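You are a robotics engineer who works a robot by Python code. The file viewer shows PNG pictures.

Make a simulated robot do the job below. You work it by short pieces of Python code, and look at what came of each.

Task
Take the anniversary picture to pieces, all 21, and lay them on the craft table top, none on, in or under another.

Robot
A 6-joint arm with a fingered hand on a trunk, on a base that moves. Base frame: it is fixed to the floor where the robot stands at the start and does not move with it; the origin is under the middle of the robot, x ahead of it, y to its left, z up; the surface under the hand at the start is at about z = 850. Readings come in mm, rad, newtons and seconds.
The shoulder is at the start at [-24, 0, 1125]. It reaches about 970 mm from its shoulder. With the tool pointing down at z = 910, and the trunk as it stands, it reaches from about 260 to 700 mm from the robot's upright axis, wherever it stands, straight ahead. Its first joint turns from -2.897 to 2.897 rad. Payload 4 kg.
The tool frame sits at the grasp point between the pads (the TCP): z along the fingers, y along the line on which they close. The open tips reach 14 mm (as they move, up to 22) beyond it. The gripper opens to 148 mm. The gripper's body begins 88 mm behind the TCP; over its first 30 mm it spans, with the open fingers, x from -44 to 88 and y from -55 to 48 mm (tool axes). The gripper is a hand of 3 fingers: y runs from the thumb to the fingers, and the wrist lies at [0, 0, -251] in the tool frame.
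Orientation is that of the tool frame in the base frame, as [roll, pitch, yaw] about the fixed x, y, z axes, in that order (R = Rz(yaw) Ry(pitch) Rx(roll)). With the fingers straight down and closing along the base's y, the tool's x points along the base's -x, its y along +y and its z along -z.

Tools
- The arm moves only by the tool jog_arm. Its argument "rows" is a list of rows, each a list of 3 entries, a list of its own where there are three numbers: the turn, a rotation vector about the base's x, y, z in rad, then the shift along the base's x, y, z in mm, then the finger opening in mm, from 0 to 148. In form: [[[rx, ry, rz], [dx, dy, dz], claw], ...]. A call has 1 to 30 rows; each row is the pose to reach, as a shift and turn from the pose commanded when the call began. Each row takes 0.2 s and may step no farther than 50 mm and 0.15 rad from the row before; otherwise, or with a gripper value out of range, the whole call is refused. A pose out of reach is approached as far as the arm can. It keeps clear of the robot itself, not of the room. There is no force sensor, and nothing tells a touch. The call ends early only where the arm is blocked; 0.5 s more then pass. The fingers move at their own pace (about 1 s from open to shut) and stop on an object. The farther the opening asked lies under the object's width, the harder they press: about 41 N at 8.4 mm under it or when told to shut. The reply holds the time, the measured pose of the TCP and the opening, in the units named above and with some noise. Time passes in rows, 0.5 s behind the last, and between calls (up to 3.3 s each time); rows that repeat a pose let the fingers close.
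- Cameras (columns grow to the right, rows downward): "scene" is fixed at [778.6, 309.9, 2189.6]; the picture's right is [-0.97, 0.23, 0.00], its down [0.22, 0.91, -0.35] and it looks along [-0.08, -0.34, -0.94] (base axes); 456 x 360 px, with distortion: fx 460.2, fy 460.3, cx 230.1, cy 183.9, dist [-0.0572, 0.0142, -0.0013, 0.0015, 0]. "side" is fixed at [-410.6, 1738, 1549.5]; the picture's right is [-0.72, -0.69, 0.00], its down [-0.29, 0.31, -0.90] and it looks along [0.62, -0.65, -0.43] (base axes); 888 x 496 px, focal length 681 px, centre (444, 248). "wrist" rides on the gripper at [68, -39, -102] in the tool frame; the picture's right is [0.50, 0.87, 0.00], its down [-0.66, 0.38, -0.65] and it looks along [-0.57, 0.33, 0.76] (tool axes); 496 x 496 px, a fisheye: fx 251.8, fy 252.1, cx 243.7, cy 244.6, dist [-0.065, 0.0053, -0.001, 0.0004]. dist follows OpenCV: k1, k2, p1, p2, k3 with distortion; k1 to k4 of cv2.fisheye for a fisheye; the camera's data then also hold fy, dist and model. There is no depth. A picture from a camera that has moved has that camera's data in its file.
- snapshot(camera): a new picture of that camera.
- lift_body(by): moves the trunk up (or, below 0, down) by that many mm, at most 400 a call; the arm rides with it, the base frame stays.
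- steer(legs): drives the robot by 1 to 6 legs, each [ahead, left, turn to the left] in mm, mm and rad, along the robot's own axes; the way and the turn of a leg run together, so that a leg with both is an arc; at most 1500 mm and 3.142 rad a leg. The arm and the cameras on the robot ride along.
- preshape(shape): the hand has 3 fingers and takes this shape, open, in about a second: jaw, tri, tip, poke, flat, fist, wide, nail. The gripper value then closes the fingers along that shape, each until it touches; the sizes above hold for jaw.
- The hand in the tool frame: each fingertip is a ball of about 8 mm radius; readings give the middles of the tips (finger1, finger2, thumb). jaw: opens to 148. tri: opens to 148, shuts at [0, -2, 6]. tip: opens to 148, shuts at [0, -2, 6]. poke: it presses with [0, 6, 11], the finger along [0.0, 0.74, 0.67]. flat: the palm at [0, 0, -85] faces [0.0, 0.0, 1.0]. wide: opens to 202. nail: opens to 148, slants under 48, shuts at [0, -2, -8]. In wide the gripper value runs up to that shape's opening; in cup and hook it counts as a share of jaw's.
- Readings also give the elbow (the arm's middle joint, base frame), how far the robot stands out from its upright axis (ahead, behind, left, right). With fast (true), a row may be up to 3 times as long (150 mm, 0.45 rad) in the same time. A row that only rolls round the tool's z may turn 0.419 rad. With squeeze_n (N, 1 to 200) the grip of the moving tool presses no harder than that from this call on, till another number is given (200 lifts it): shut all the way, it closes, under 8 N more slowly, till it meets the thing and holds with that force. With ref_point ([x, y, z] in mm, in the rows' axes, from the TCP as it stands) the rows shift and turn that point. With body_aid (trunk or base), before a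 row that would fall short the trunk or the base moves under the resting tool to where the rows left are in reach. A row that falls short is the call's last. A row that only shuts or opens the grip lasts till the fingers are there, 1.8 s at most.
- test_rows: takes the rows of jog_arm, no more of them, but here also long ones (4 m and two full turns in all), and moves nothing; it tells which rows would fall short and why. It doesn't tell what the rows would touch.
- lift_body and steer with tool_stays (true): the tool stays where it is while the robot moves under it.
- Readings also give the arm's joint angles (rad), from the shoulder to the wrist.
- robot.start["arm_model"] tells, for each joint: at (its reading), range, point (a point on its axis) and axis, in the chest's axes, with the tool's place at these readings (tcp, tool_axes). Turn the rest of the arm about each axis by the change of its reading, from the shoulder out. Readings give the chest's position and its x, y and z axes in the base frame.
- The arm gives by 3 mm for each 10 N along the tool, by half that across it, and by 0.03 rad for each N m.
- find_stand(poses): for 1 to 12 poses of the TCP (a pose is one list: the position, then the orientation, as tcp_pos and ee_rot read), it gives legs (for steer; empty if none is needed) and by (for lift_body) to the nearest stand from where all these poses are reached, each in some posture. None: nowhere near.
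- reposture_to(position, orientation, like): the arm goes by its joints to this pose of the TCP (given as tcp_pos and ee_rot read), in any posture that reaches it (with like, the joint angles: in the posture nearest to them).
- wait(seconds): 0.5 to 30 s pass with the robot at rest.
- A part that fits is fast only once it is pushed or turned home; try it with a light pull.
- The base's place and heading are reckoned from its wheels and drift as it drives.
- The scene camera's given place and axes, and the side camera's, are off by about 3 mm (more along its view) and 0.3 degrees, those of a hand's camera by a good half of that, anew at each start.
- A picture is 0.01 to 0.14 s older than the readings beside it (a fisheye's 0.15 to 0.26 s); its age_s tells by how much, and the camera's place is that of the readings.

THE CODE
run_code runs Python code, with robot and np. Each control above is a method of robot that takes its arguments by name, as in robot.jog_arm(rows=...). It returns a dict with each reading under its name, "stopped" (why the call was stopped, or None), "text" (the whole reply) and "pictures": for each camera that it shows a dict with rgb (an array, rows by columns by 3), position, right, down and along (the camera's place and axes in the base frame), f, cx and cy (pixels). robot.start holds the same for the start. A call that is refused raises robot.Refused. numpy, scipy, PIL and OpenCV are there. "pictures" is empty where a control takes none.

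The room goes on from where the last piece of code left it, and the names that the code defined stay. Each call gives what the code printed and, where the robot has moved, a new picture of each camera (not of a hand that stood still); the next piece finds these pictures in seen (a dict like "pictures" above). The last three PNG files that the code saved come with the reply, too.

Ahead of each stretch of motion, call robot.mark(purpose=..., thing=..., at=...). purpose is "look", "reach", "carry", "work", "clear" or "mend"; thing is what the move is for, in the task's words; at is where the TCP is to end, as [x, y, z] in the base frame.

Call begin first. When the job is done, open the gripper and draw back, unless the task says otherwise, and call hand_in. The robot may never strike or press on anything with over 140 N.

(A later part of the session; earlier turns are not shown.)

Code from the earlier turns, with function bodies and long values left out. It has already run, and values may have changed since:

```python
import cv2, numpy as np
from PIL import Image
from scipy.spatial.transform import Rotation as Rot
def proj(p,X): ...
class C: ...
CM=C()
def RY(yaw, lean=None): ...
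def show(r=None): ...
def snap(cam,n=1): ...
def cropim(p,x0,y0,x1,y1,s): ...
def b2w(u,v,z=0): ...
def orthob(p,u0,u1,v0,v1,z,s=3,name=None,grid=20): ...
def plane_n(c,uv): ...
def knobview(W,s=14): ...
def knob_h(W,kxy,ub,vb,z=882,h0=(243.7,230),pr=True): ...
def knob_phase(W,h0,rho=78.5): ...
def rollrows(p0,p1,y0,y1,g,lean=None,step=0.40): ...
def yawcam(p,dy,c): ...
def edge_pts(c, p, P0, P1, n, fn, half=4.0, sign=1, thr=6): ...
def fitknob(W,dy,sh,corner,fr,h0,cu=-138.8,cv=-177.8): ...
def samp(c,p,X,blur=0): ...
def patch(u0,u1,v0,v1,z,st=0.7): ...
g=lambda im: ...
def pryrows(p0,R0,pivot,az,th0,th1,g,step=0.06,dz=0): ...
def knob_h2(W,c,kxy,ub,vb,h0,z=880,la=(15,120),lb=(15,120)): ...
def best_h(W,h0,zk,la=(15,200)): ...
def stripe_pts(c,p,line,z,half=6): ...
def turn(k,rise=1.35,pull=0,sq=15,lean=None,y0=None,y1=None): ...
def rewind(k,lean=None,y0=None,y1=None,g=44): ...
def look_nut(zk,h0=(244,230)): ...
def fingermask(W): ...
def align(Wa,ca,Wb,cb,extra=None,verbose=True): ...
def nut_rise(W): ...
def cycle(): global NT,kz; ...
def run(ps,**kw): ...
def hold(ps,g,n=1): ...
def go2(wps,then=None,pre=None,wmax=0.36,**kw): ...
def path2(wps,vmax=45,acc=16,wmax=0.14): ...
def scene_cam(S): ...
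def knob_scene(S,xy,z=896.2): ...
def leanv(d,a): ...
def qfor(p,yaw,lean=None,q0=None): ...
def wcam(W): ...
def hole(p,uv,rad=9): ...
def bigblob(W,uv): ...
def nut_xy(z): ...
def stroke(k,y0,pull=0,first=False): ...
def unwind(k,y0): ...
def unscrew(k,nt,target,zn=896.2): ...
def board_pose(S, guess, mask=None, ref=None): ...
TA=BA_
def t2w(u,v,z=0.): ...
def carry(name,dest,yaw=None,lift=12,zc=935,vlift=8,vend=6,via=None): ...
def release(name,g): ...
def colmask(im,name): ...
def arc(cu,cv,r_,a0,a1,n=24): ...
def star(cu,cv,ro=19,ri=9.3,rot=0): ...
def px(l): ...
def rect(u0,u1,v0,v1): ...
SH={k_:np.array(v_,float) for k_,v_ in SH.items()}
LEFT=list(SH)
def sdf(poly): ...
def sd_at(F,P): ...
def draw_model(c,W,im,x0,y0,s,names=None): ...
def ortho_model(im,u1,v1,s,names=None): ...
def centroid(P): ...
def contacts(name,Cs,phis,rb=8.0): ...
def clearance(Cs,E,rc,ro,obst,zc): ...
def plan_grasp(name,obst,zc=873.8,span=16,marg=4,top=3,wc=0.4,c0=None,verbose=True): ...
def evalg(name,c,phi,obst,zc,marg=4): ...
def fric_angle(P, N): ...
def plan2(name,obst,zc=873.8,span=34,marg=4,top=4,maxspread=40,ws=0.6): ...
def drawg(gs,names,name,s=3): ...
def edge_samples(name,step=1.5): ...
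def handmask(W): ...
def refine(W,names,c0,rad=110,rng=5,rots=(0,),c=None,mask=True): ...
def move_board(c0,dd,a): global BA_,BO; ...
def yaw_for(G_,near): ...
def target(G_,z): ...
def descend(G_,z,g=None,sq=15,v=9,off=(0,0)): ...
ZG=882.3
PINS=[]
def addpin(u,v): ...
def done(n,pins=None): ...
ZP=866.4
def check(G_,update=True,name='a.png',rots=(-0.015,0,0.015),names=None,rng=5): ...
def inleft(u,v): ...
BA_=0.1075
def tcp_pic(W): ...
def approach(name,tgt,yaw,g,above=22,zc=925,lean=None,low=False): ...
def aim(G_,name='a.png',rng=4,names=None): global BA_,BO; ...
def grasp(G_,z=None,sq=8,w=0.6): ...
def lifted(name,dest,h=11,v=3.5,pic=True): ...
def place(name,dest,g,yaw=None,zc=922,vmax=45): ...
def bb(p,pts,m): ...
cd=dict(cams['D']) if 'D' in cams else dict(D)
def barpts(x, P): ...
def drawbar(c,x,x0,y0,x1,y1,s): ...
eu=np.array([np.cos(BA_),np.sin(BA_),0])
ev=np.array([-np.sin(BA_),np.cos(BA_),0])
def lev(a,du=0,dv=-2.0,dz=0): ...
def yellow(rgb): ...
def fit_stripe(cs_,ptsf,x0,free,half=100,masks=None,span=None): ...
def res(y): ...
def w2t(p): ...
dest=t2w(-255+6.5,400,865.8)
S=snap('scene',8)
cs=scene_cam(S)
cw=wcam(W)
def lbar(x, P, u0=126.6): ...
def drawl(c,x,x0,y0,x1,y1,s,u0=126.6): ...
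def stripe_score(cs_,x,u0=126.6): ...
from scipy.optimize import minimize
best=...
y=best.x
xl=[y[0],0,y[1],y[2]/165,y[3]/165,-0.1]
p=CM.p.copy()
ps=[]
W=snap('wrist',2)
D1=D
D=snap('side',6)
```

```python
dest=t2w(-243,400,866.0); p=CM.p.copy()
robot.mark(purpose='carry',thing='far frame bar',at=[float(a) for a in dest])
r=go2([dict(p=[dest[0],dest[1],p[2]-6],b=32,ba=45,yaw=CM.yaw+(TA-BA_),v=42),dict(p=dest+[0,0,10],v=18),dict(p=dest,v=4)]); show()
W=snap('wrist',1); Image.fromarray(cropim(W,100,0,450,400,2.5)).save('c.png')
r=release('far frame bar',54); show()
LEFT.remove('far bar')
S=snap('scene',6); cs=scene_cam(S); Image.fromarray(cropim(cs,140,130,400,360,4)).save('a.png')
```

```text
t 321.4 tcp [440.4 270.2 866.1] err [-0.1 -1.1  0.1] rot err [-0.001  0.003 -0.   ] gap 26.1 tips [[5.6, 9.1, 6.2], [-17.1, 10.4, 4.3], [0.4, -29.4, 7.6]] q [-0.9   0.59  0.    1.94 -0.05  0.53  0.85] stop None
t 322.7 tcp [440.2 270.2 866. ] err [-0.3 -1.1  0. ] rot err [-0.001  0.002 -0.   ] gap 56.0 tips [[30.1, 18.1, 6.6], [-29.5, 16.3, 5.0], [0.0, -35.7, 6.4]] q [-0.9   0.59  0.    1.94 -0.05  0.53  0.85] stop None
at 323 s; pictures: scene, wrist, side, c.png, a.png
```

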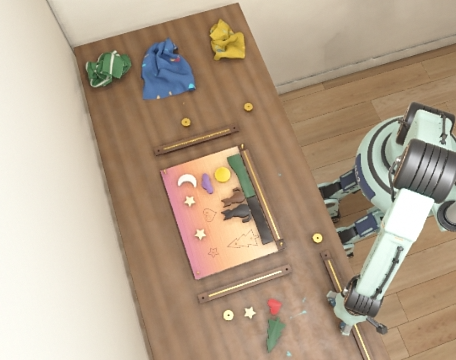

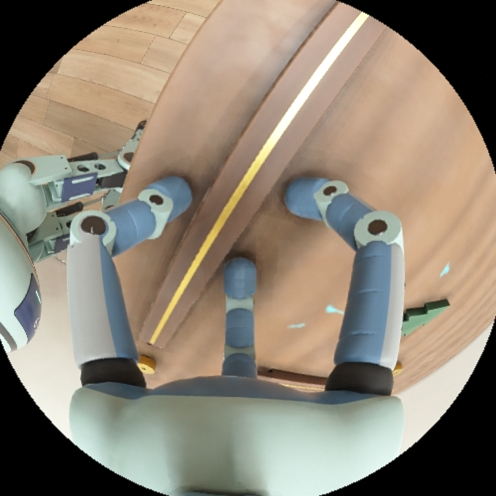

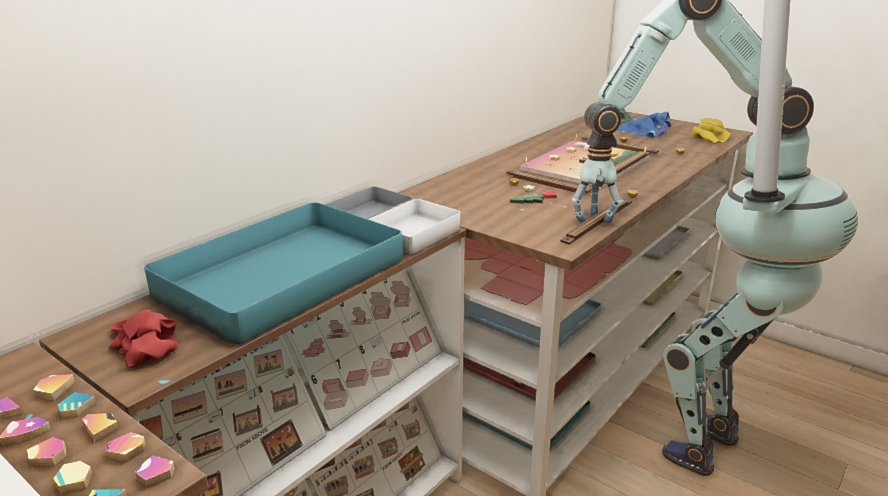

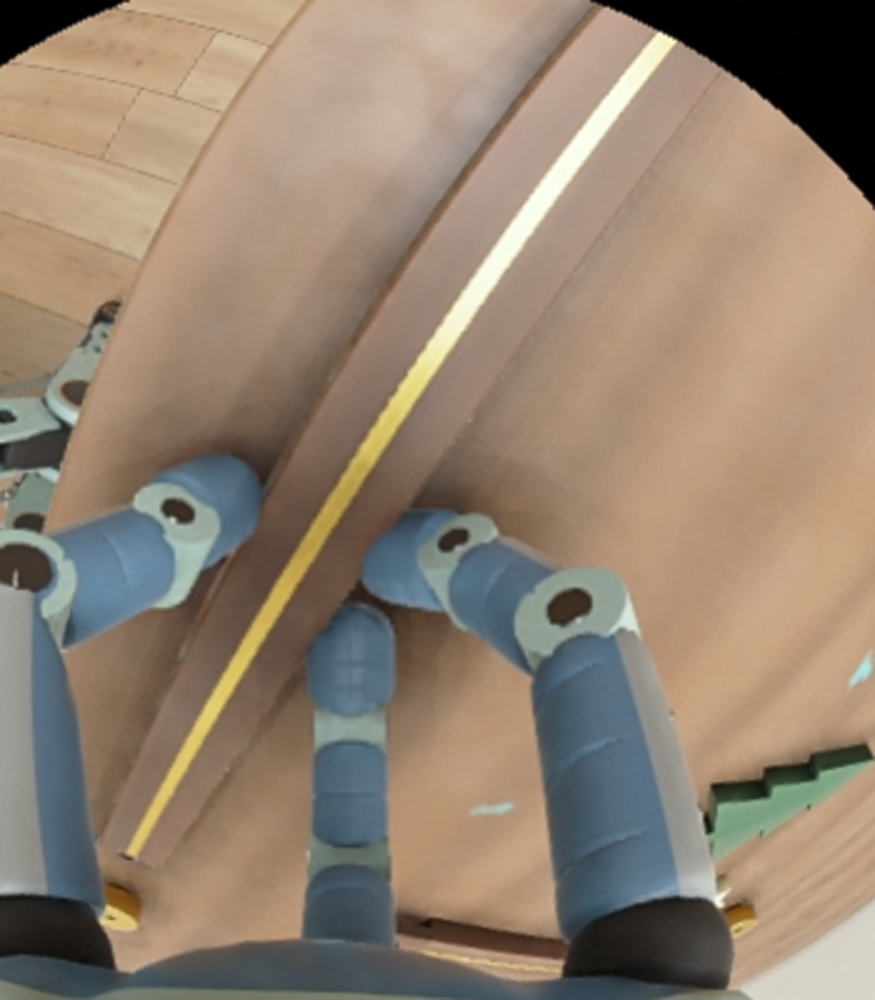

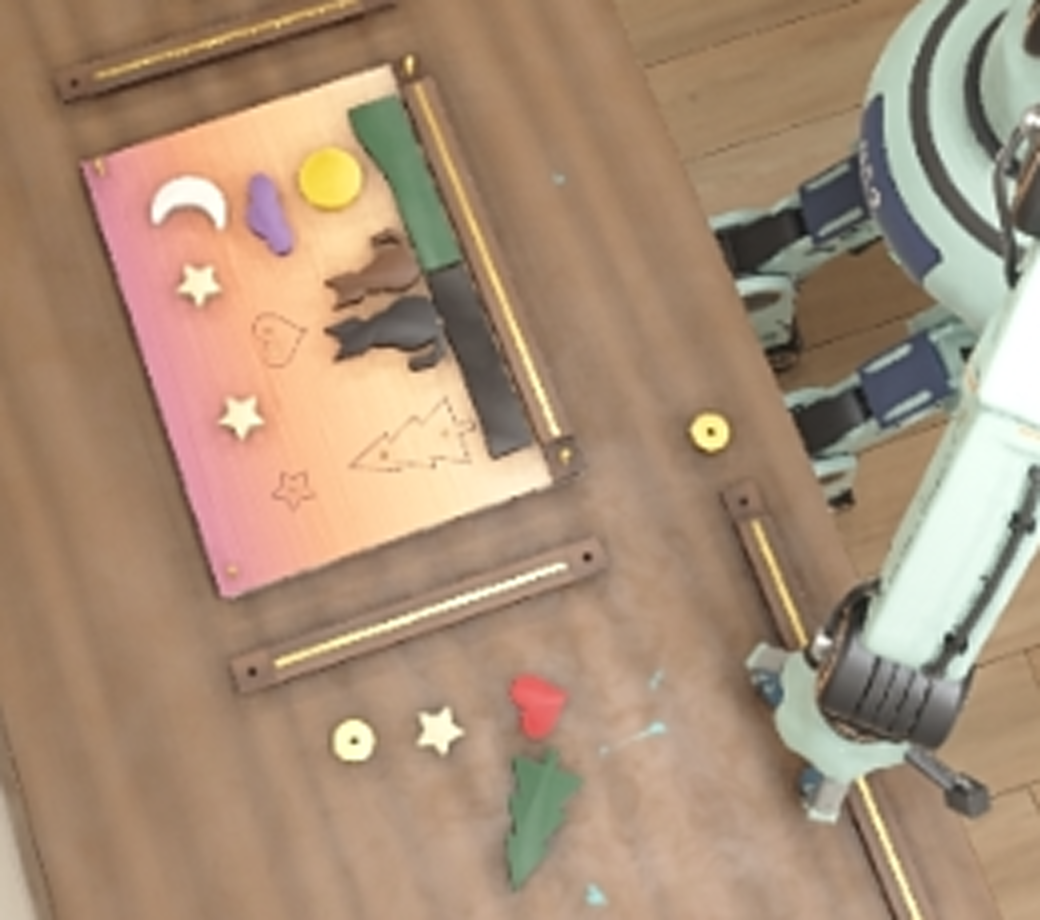

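```python
im=orthob(cs,-160,160,-200,200,875.8,3,grid=0); ortho_model(im,160,200,3,LEFT+PINS); Image.fromarray(im).save('b.png')
for c,phi in [((91.7,57.5),0),((87.7,63.5),72),((80.7,61.5),24)]: evalg('middle star',c,phi,LEFT+PINS,874,6)
for c,phi in [((77.7,-54),96),((77.7,-47),24)]: evalg('right star',c,phi,LEFT+PINS,874,5)
for c,phi in [((72.7,-111),8),((63.7,-126),64)]: evalg('moon',c,phi,LEFT+PINS,874,4)
```

```text
(name, obst, zc=873.8, span=34, marg=4, top=4, maxspread=40, ws=0.6)
middle star (91.7, 57.5) 0 rc [20.5 21.  21. ] ang [ 1. 15. 15.] clear [66.4 26.2 31.4]
middle star (87.7, 63.5) 72 rc [20.5 21.5 21.5] ang [ 0. 15. 15.] clear [30.9 41.2 61.5]
middle star (80.7, 61.5) 24 rc [21.5 20.5 22. ] ang [17.  2. 16.] clear [49.1 30.7 32.3]
right star (77.7, -54) 96 rc [21.  21.  21.5] ang [15.  3. 16.] clear [36.4  5.8 31.3]
right star (77.7, -47) 24 rc [21.5 20.5 22. ] ang [16.  1. 14.] clear [56.1 28.7 12. ]
moon (72.7, -111) 8 rc [37.5 37.5 34.5] ang [1. 5. 8.] clear [33.9  2.6 37.7]
moon (63.7, -126) 64 rc [21.5 22.5 22.5] ang [10. 23. 20.] clear [20.6  6.5 52.7]
at 323 s; pictures: b.png
```

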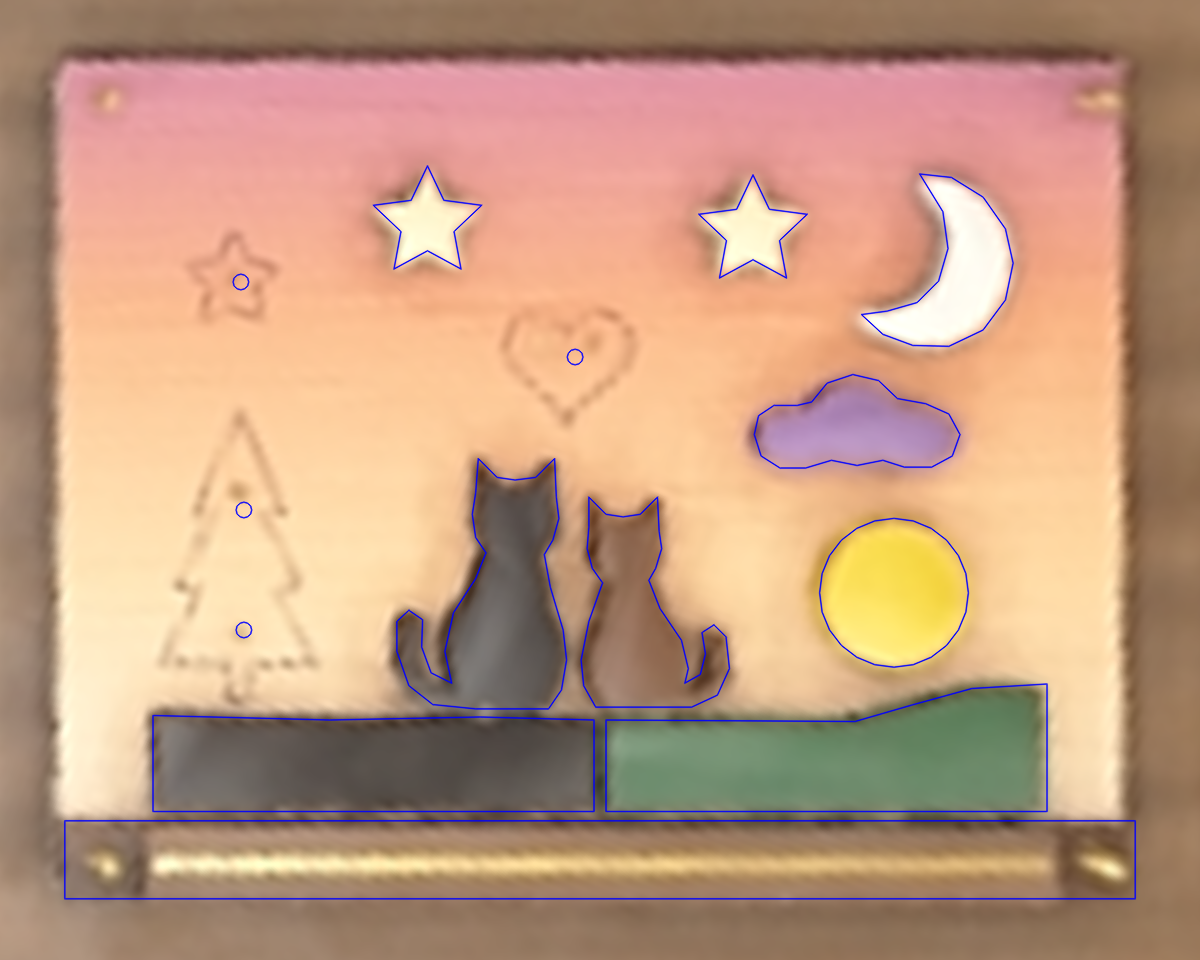

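```python
G=evalg('middle star',(87.7,63.5),72,LEFT+PINS,874,8)
yaw=yaw_for(G,CM.yaw); tgt=target(G,ZG); print(yaw,tgt)
approach('middle star',tgt,yaw,2*G['ro']-16,above=22); show()
aim(G,rng=5)
```

```text
middle star (87.7, 63.5) 72 rc [20.5 21.5 21.5] ang [ 0. 15. 15.] clear [30.1 39.3 61.5]
-1.2538568165555768 [792.0806363  -30.95695548 882.9       ]
t 326.1 tcp [793.6 -30.4 904.1] err [ 1.5  0.6 -0.8] rot err [ 0.     0.002 -0.005] gap 44.1 tips [[26.2, 14.4, 6.3], [-25.7, 15.5, 5.5], [0.0, -30.4, 6.2]] q [-0.12  0.82  0.    1.2  -0.02  1.   -0.18] stop None
board shift [-1.  0.] 0.007 score 1.53 151
cmd by hand camera [789.6 -31.6] by scene camera [792.1 -31. ] now [792.1 -31.  904.9] tcp in picture [794.  -31.4 904.3]
at 326 s; pictures: scene, wrist, side, a.png
```

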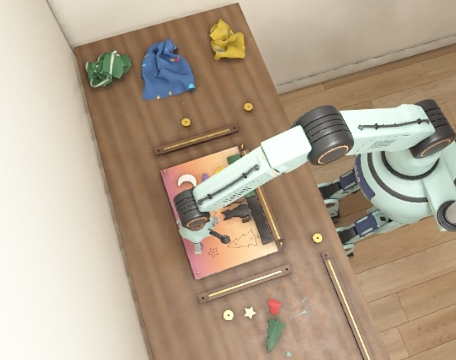

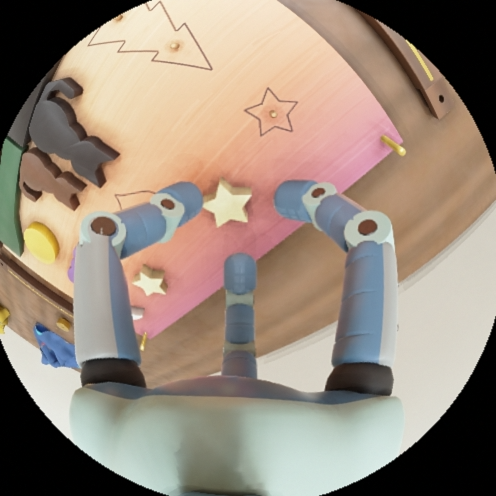

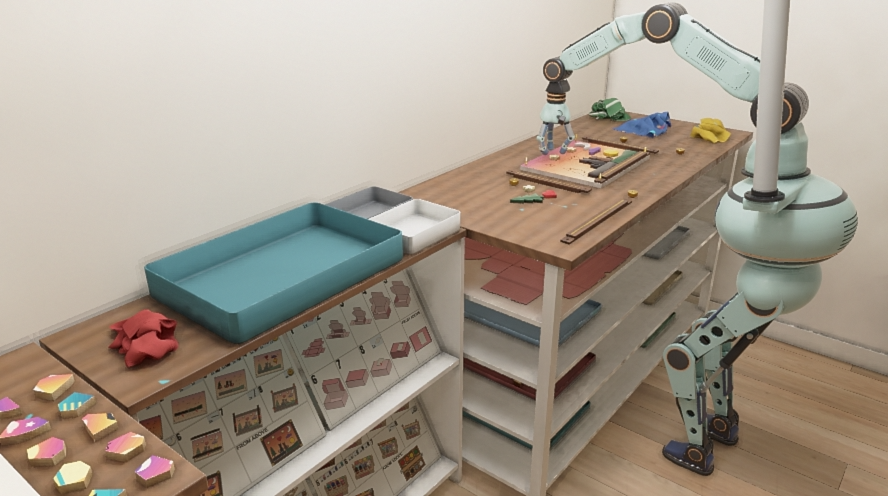

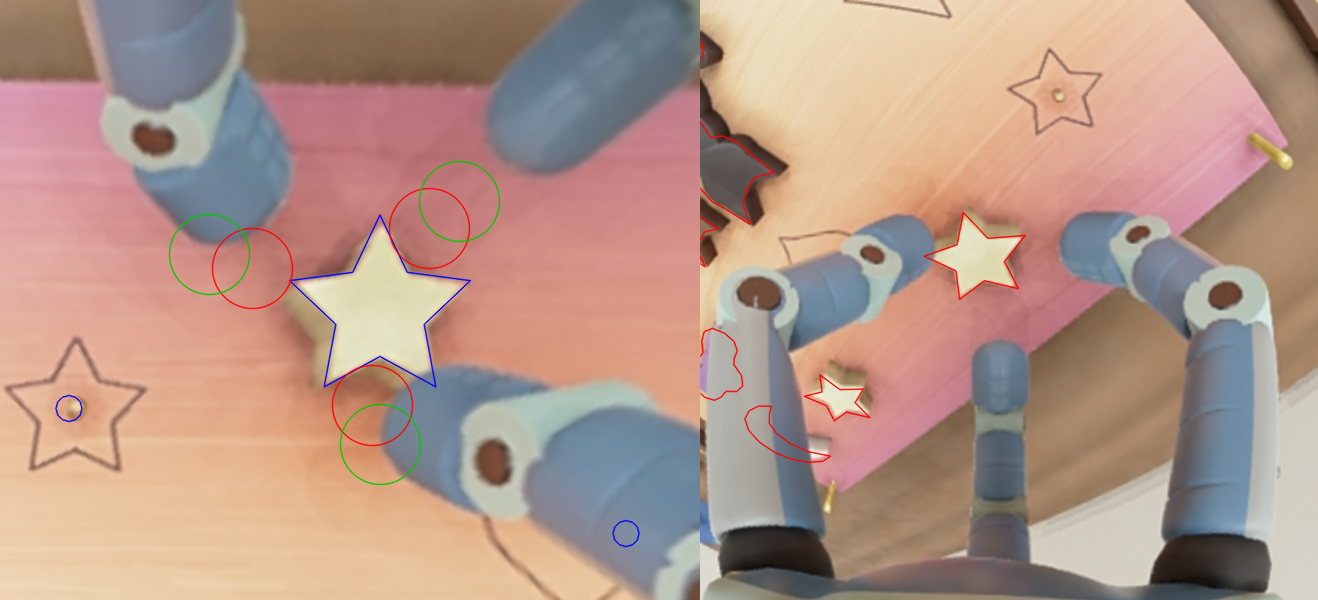

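```python
grasp(G,w=0.55); show()
dest=t2w(55,378,ZP)
lifted('middle star',dest)
```

```text
t 328.2 tcp [791.5 -32.5 882.8] err [ 0.8 -1.2 -0.1] rot err [-0.001  0.001 -0.005] gap 26.0 tips [[14.5, 8.3, 6.9], [-18.5, 11.6, 6.0], [-0.1, -22.2, 6.1]] q [-0.13  0.85  0.    1.21 -0.02  0.95 -0.18] stop None
t 329.5 tcp [791.4 -33.  893.5] err [ 0.7 -1.7 -0.4] rot err [-0.001  0.001 -0.005] gap 20.0 tips [[5.0, 3.0, 1.4], [-8.8, 4.2, 1.6], [0.3, -14.4, 3.0]] q [-0.13  0.83  0.    1.21 -0.02  0.97 -0.18] stop None
at 330 s; pictures: scene, wrist, side, b.png
```

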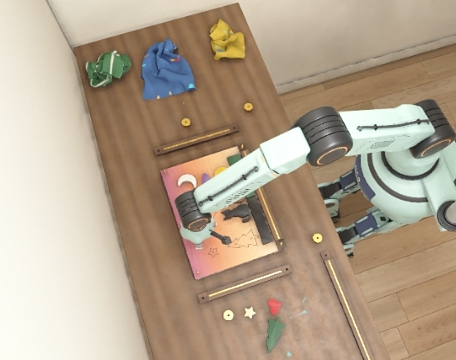

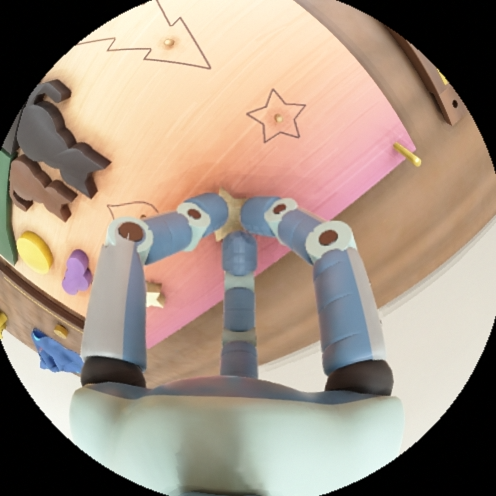

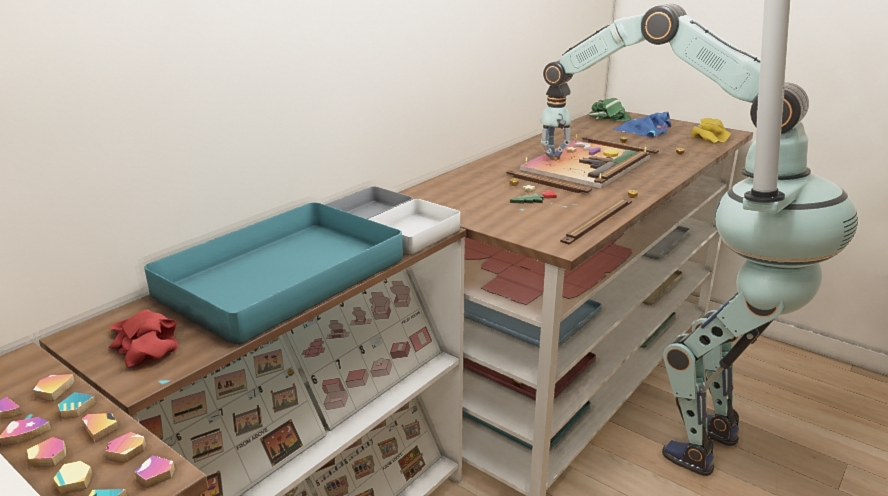

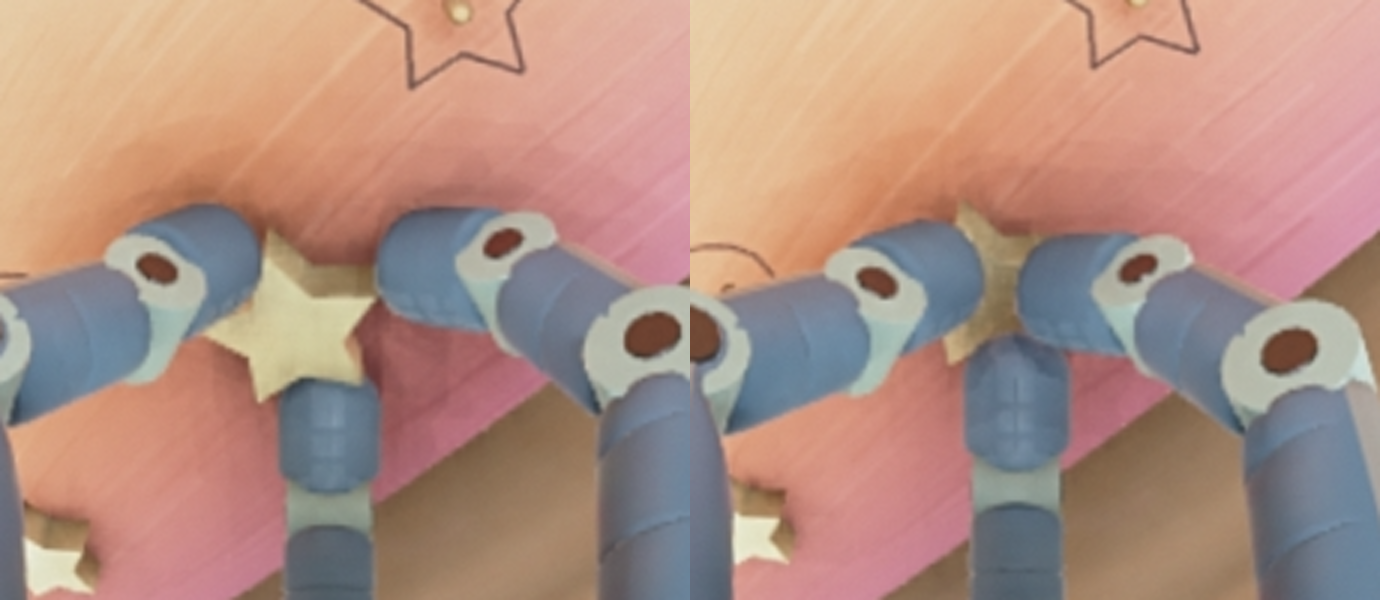

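```python
W=snap('wrist',3); cw=wcam(W); im=cropim(W,170,140,310,280,7); draw_model(cw,W,im,170,140,7); Image.fromarray(im).save('a.png')
D=snap('side',8); Image.fromarray(cropim(D,525,130,590,180,14)).save('b.png')
im=cropim(G['W'],170,140,310,280,7); draw_model(wcam(G['W']),G['W'],im,170,140,7); Image.fromarray(im).save('c.png')
```

```text
at 330 s; pictures: a.png, b.png, c.png
```

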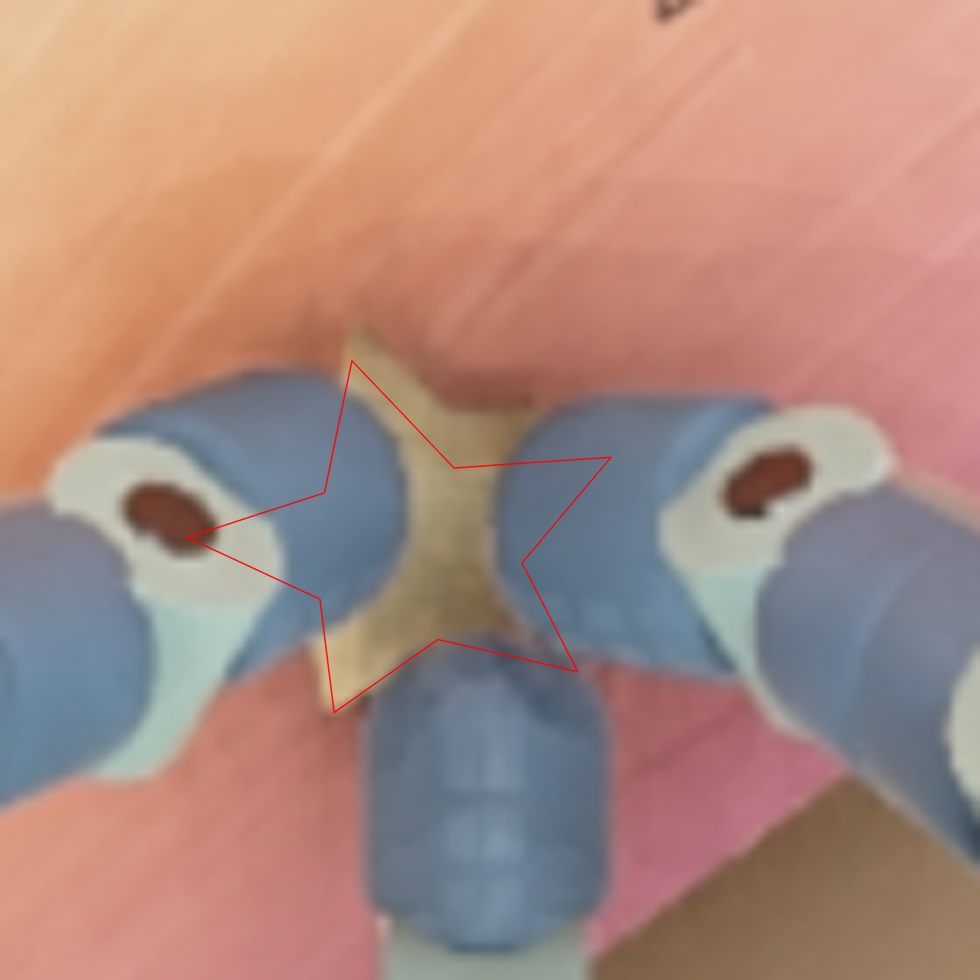

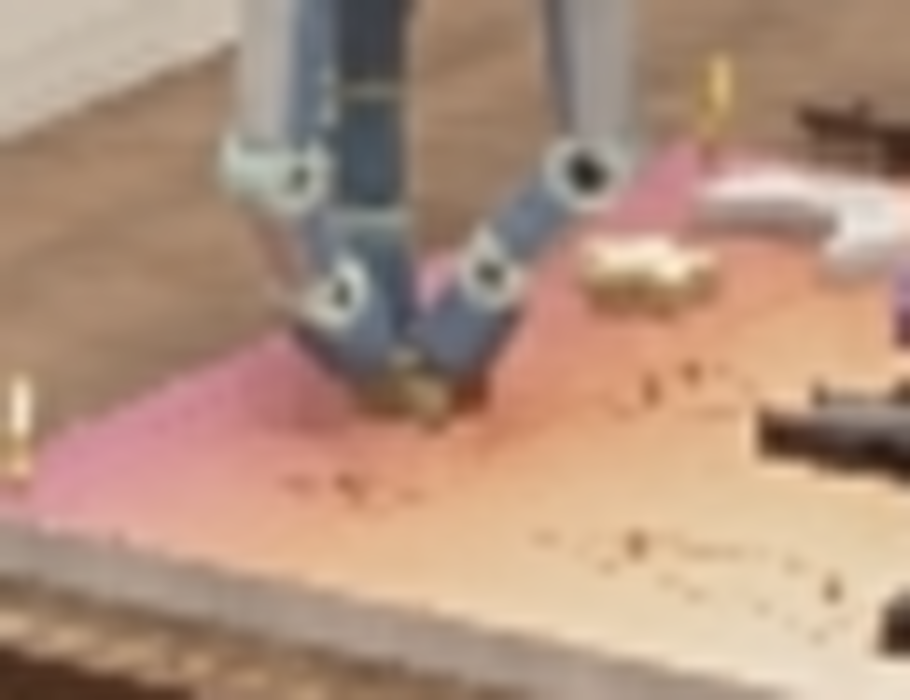

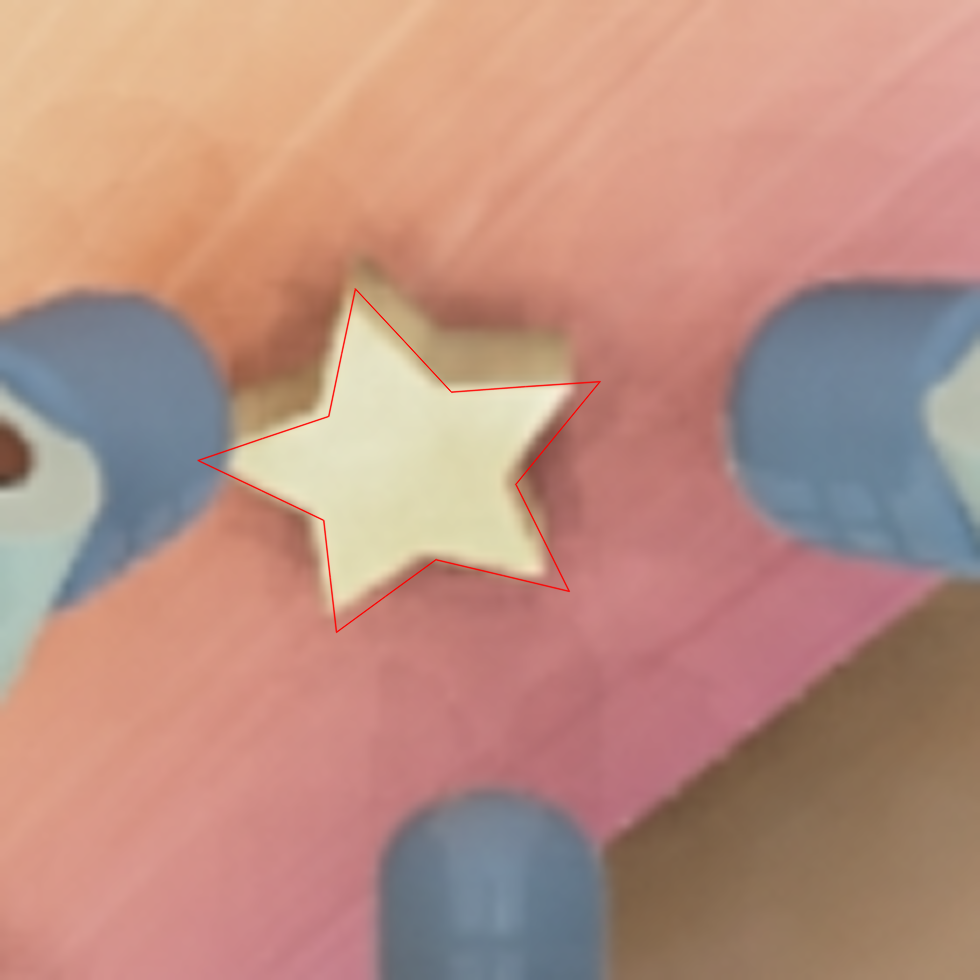

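```python
ang=np.radians(72)+BA_
t=np.r_[CM.p[:2]-1.2*np.array([np.cos(ang),np.sin(ang)]),881.4]
robot.mark(purpose='mend',thing='middle star',at=[float(a) for a in t])
p=CM.p.copy()
ps=[(p,CM.R,42,CM.yaw,CM.lean)]+[(np.r_[t[:2],z],CM.R,42,CM.yaw,CM.lean) for z in (891,885,882.2,881.4)]
r=run(hold(ps,0),squeeze_n=7); show()
lifted('middle star',dest,h=11,v=2.5)
```

```text
t 332.3 tcp [789.9 -33.6 882. ] err [-0.6 -1.1  0.6] rot err [-0.001  0.001 -0.005] gap 23.9 tips [[19.3, 10.2, 6.1], [-18.9, 11.5, 5.2], [0.8, -20.2, 6.7]] q [-0.12  0.85  0.    1.22 -0.02  0.95 -0.18] stop None
t 333.6 tcp [791.5 -33.1 891. ] err [ 1.  -0.6 -1.4] rot err [-0.001  0.    -0.005] gap 20.8 tips [[16.1, 8.8, 5.5], [-15.7, 9.8, 5.1], [0.0, -17.6, 7.5]] q [-0.12  0.83  0.    1.21 -0.02  0.96 -0.18] stop None
at 334 s; pictures: scene, wrist, side, b.png
```

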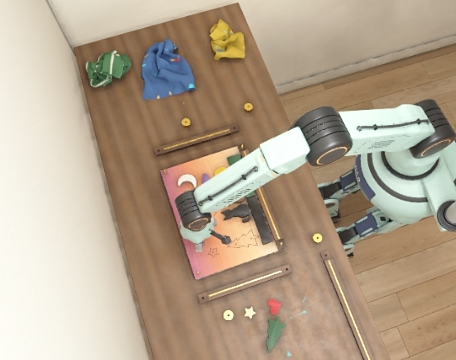

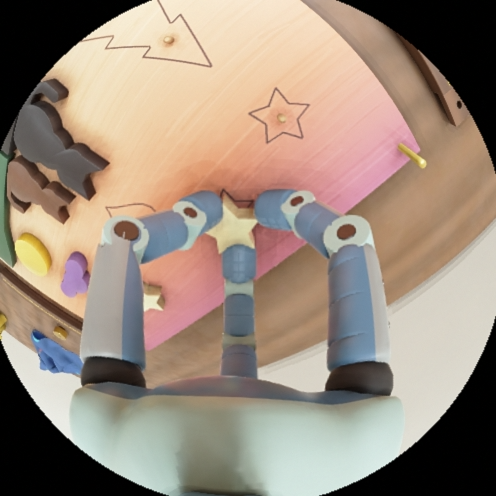

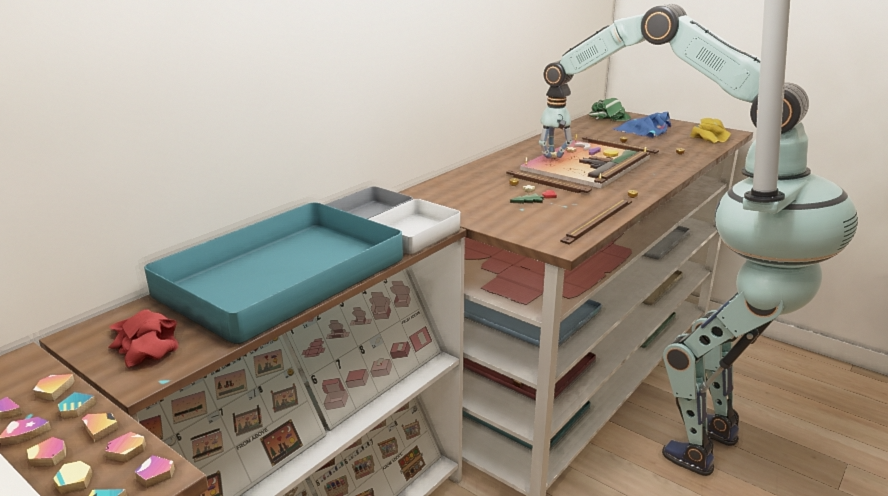

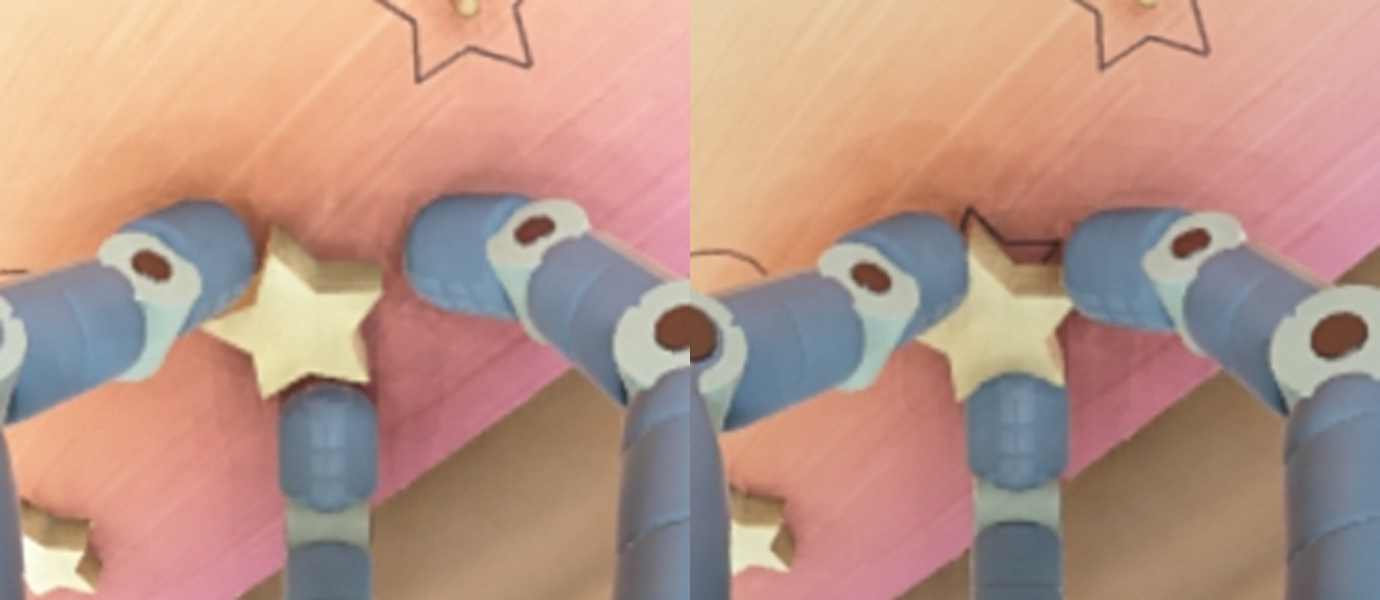

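```python
place('middle star',dest,42,vmax=40); show()
done('middle star')
S=snap('scene',4); Image.fromarray(cropim(S,190,270,320,360,6)).save('b.png')
G=evalg('right star',(77.7,-54),96,LEFT+PINS,874,6)
yaw=yaw_for(G,CM.yaw); tgt=target(G,ZG); print(yaw,tgt)
approach('right star',tgt,yaw,2*G['ro']-16,above=22); show()
aim(G,rng=5)
```

```text
t 336.7 tcp [740.6 273.1 865.9] err [ 1.3 -1.  -0.5] rot err [-0.001  0.001 -0.005] gap 20.9 tips [[16.1, 8.8, 5.5], [-16.1, 9.7, 5.9], [0.0, -17.6, 7.5]] q [-0.59  1.1   0.    0.78 -0.08  1.16  0.31] stop None
t 337.9 tcp [740.7 273.1 866.1] err [ 1.4 -1.  -0.3] rot err [-0.001  0.001 -0.005] gap 41.5 tips [[25.7, 14.3, 6.1], [-24.9, 13.8, 6.2], [-0.3, -29.3, 6.0]] q [-0.59  1.1   0.    0.78 -0.08  1.15  0.31] stop None
right star (77.7, -54) 96 rc [21.  21.  21.5] ang [15.  3. 16.] clear [35.6  5.5 31. ]
-0.8349777960769376 [ 794.74529767 -148.85161007  882.9       ]
t 341.1 tcp [ 794.3 -149.1  903.7] err [-0.4 -0.2 -1.2] rot err [-0.001  0.003 -0.002] gap 39.4 tips [[24.3, 13.9, 6.1], [-23.8, 14.3, 5.3], [0.4, -27.6, 6.1]] q [ 0.06  0.82  0.    1.21  0.01  0.99 -0.8 ] stop None
board shift [-3.   -0.75] -0.015 score 1.29 314
cmd by hand camera [ 790.9 -150.7] by scene camera [ 794.7 -148.9] now [ 794.7 -148.9  904.9] tcp in picture [ 796.1 -149.   903.4]
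at 341 s; pictures: scene, wrist, side, c.png, b.png, a.png
```

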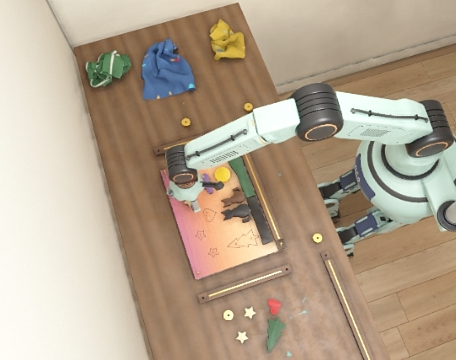

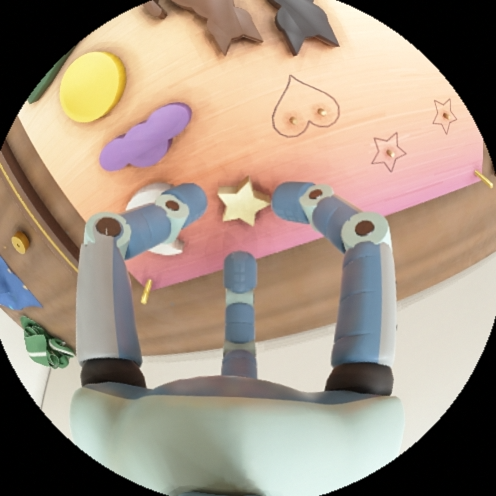

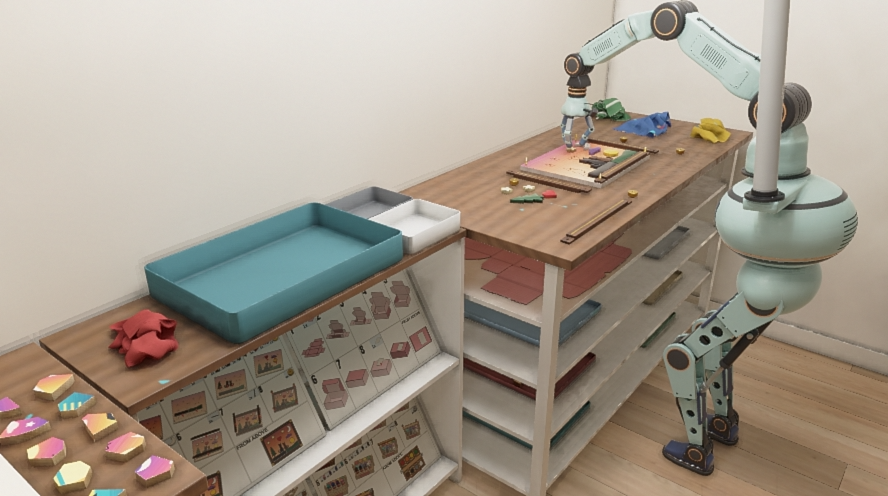

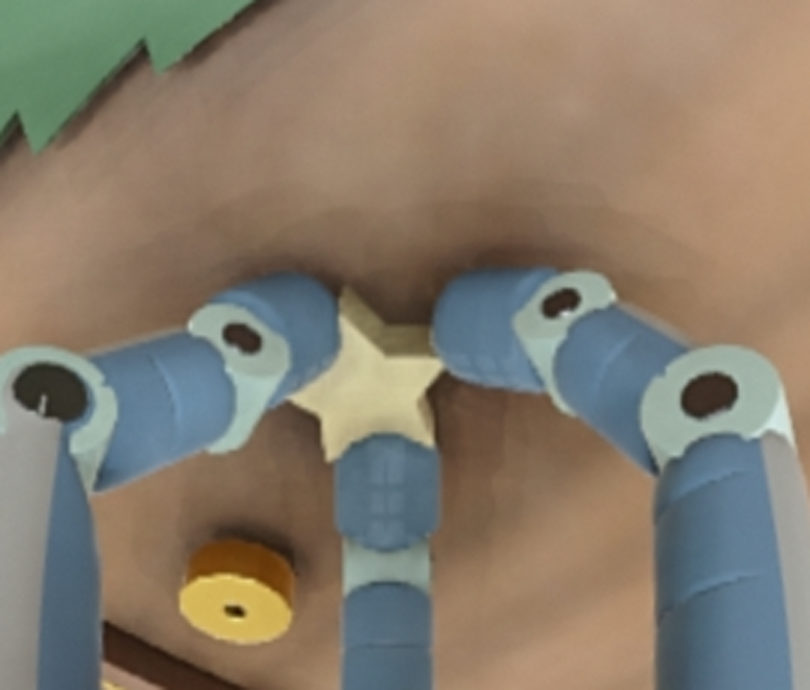

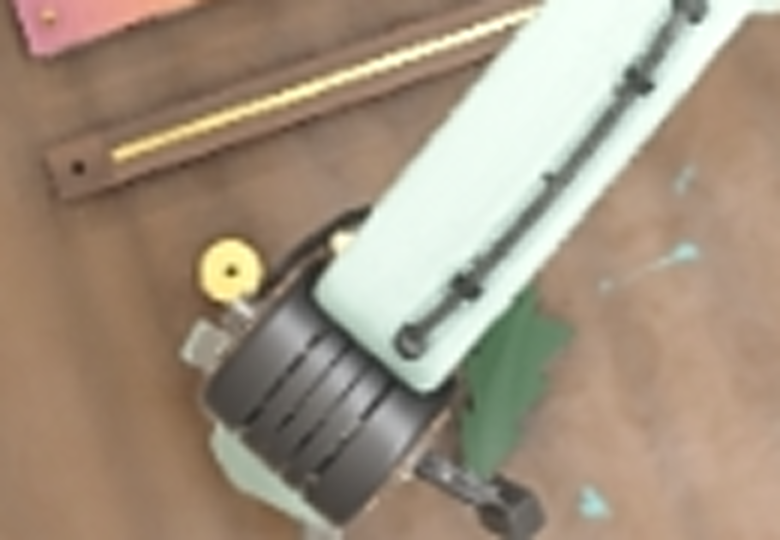

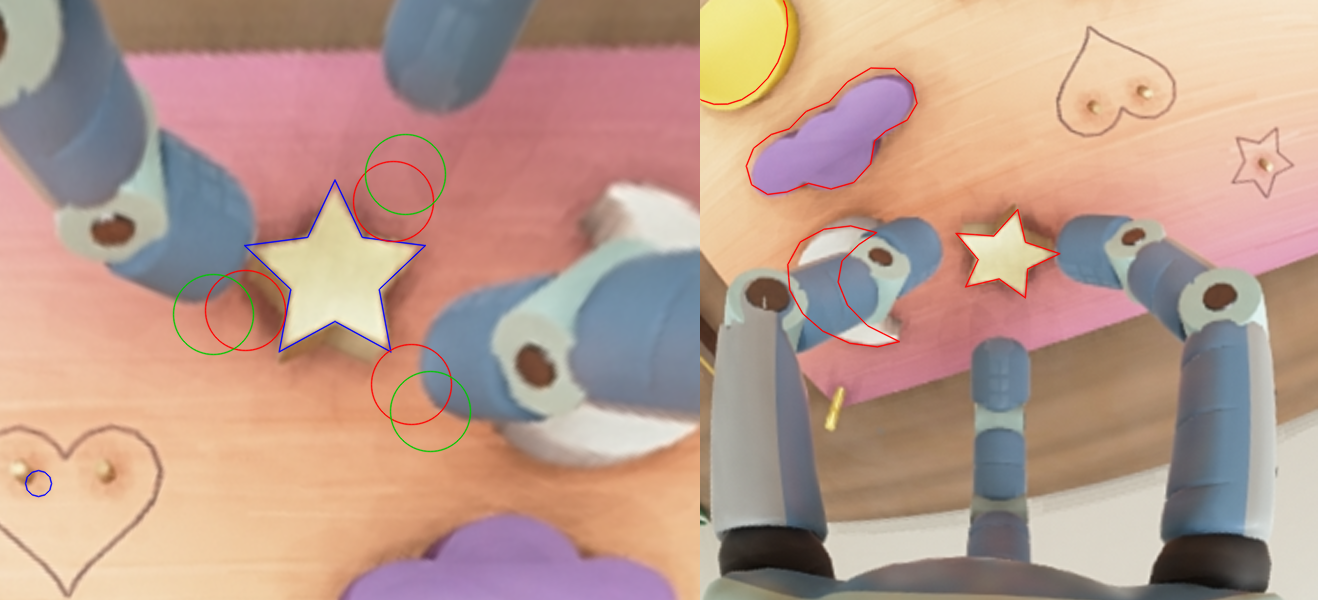

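```python
G['rel']=G['rel']+[1.1,1.0]; G['abs']=G['abs']+[1.1,1.0]
ZG=881.2
grasp(G,w=0.6,sq=7); show()
dest=t2w(-262,-265,ZP)
lifted('right star',dest,v=2.5)
```

```text
t 342.6 tcp [ 792.9 -150.5  881.8] err [-0.7 -1.5 -0. ] rot err [-0.004  0.003 -0.002] gap 22.2 tips [[19.0, 10.0, 6.1], [-18.5, 10.6, 5.3], [0.5, -18.9, 6.8]] q [ 0.06  0.84  0.    1.22  0.01  0.95 -0.8 ] stop None
t 343.9 tcp [ 793.1 -150.1  892.8] err [-0.5 -1.1 -0. ] rot err [-0.002  0.001 -0.002] gap 20.0 tips [[12.2, 6.2, 4.3], [-18.2, 9.1, 5.4], [0.3, -12.8, 3.3]] q [ 0.06  0.83  0.    1.22  0.01  0.96 -0.8 ] stop None
at 344 s; pictures: scene, wrist, side, b.png
```

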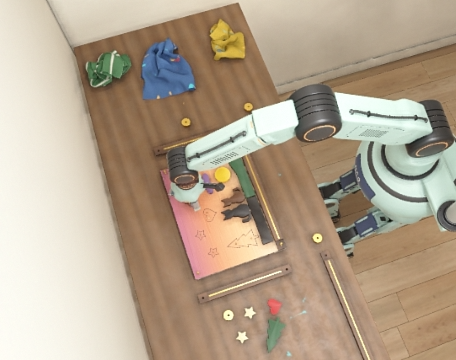

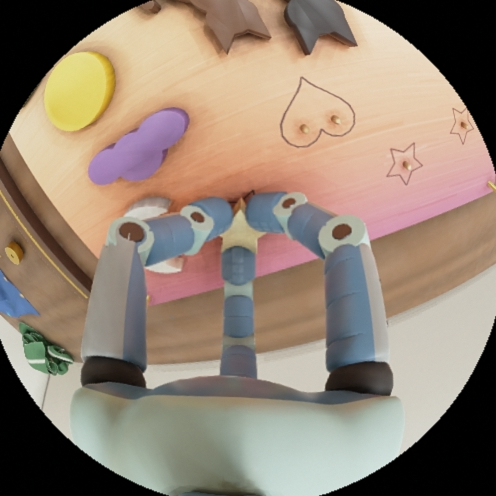

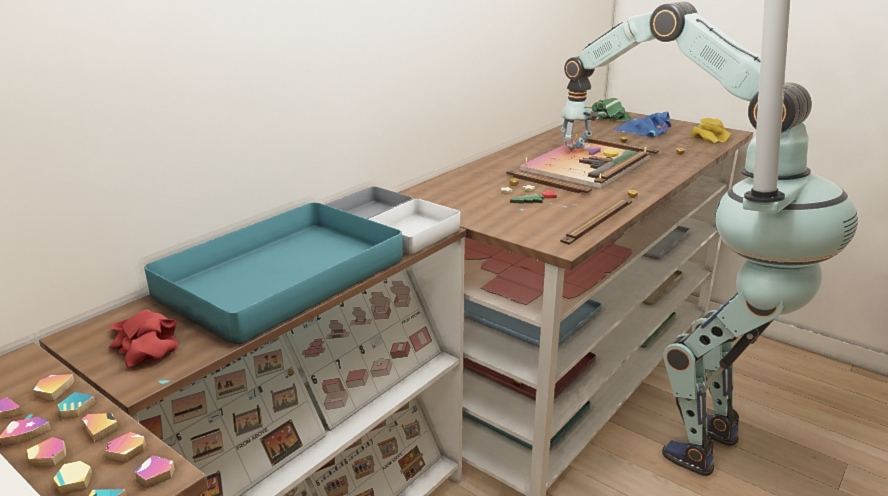

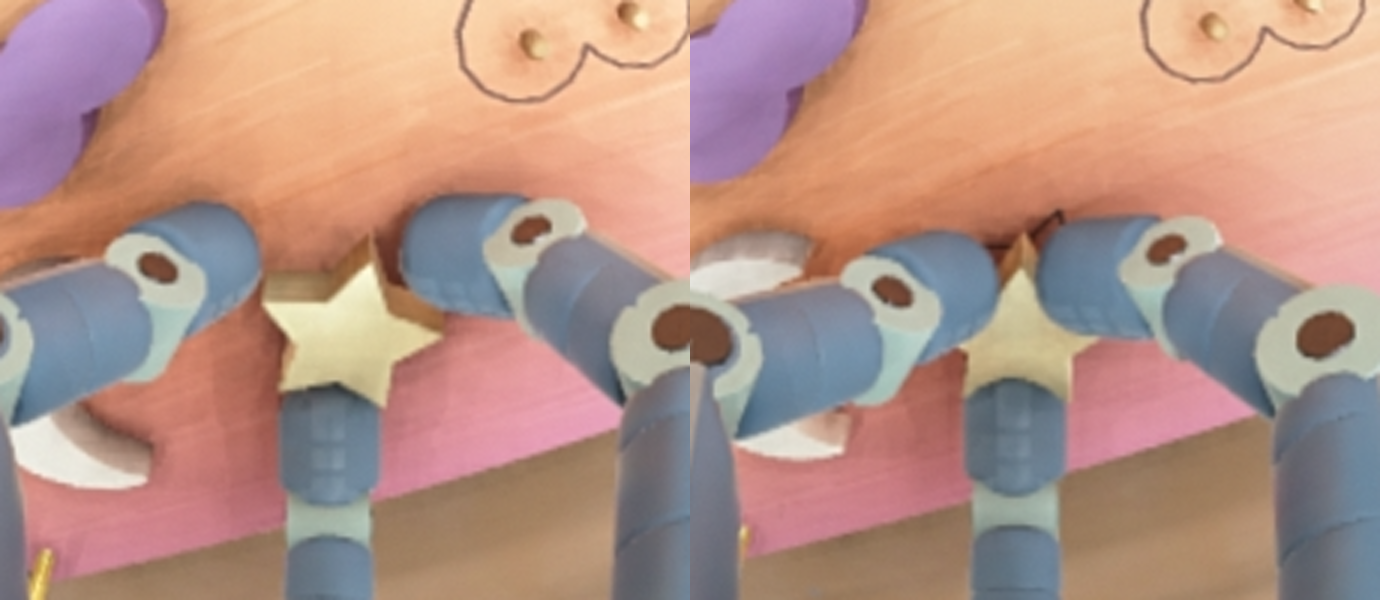

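```python
place('right star',dest,40,vmax=42); show()
done('right star')
plan_grasp('moon',LEFT+PINS,top=5,marg=5)
print(centroid(SH['moon']))
S=snap('scene',4); Image.fromarray(cropim(S,140,90,340,260,5)).save('b.png')
```

```text
t 347.6 tcp [ 477.8 -393.4  866.5] err [ 1.  -0.4  0.1] rot err [-0.     0.002 -0.002] gap 20.0 tips [[11.7, 7.1, 4.2], [-17.3, 10.0, 5.3], [0.3, -12.8, 3.3]] q [ 0.73  0.5   0.    2.1   0.2   0.45 -1.64] stop None
t 348.7 tcp [ 477.9 -393.4  866.7] err [ 1.1 -0.4  0.3] rot err [-0.002  0.001 -0.002] gap 41.1 tips [[23.0, 14.0, 5.5], [-24.5, 14.1, 4.5], [-0.3, -27.3, 6.1]] q [ 0.73  0.5   0.    2.1   0.2   0.45 -1.64] stop None
  moon c [  70.7 -110. ] phi 4 rc [39.  35.5 35. ] ang [4. 1. 5.] worst 11.0 clear 3.9 cost 17.5
  moon c [  75.7 -112. ] phi 8 rc [34.5 40.  34. ] ang [ 7.  7. 10.] worst 15.0 clear 3.8 cost 25.5
  moon c [  63.7 -126. ] phi 64 rc [21.5 22.5 22.5] ang [10. 23. 20.] worst 23.0 clear 5.9 cost 27.5
  moon c [  71.7 -129. ] phi 88 rc [22.5 21.5 21.5] ang [14. 25. 25.] worst 26.0 clear 26.1 cost 31.1
  moon c [  68.7 -127. ] phi 68 rc [21. 26. 21.] ang [ 8. 19. 24.] worst 26.0 clear 10.0 cost 35.5
[  68.65015287 -119.01963765]
at 349 s; pictures: scene, wrist, side, c.png, b.png
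```

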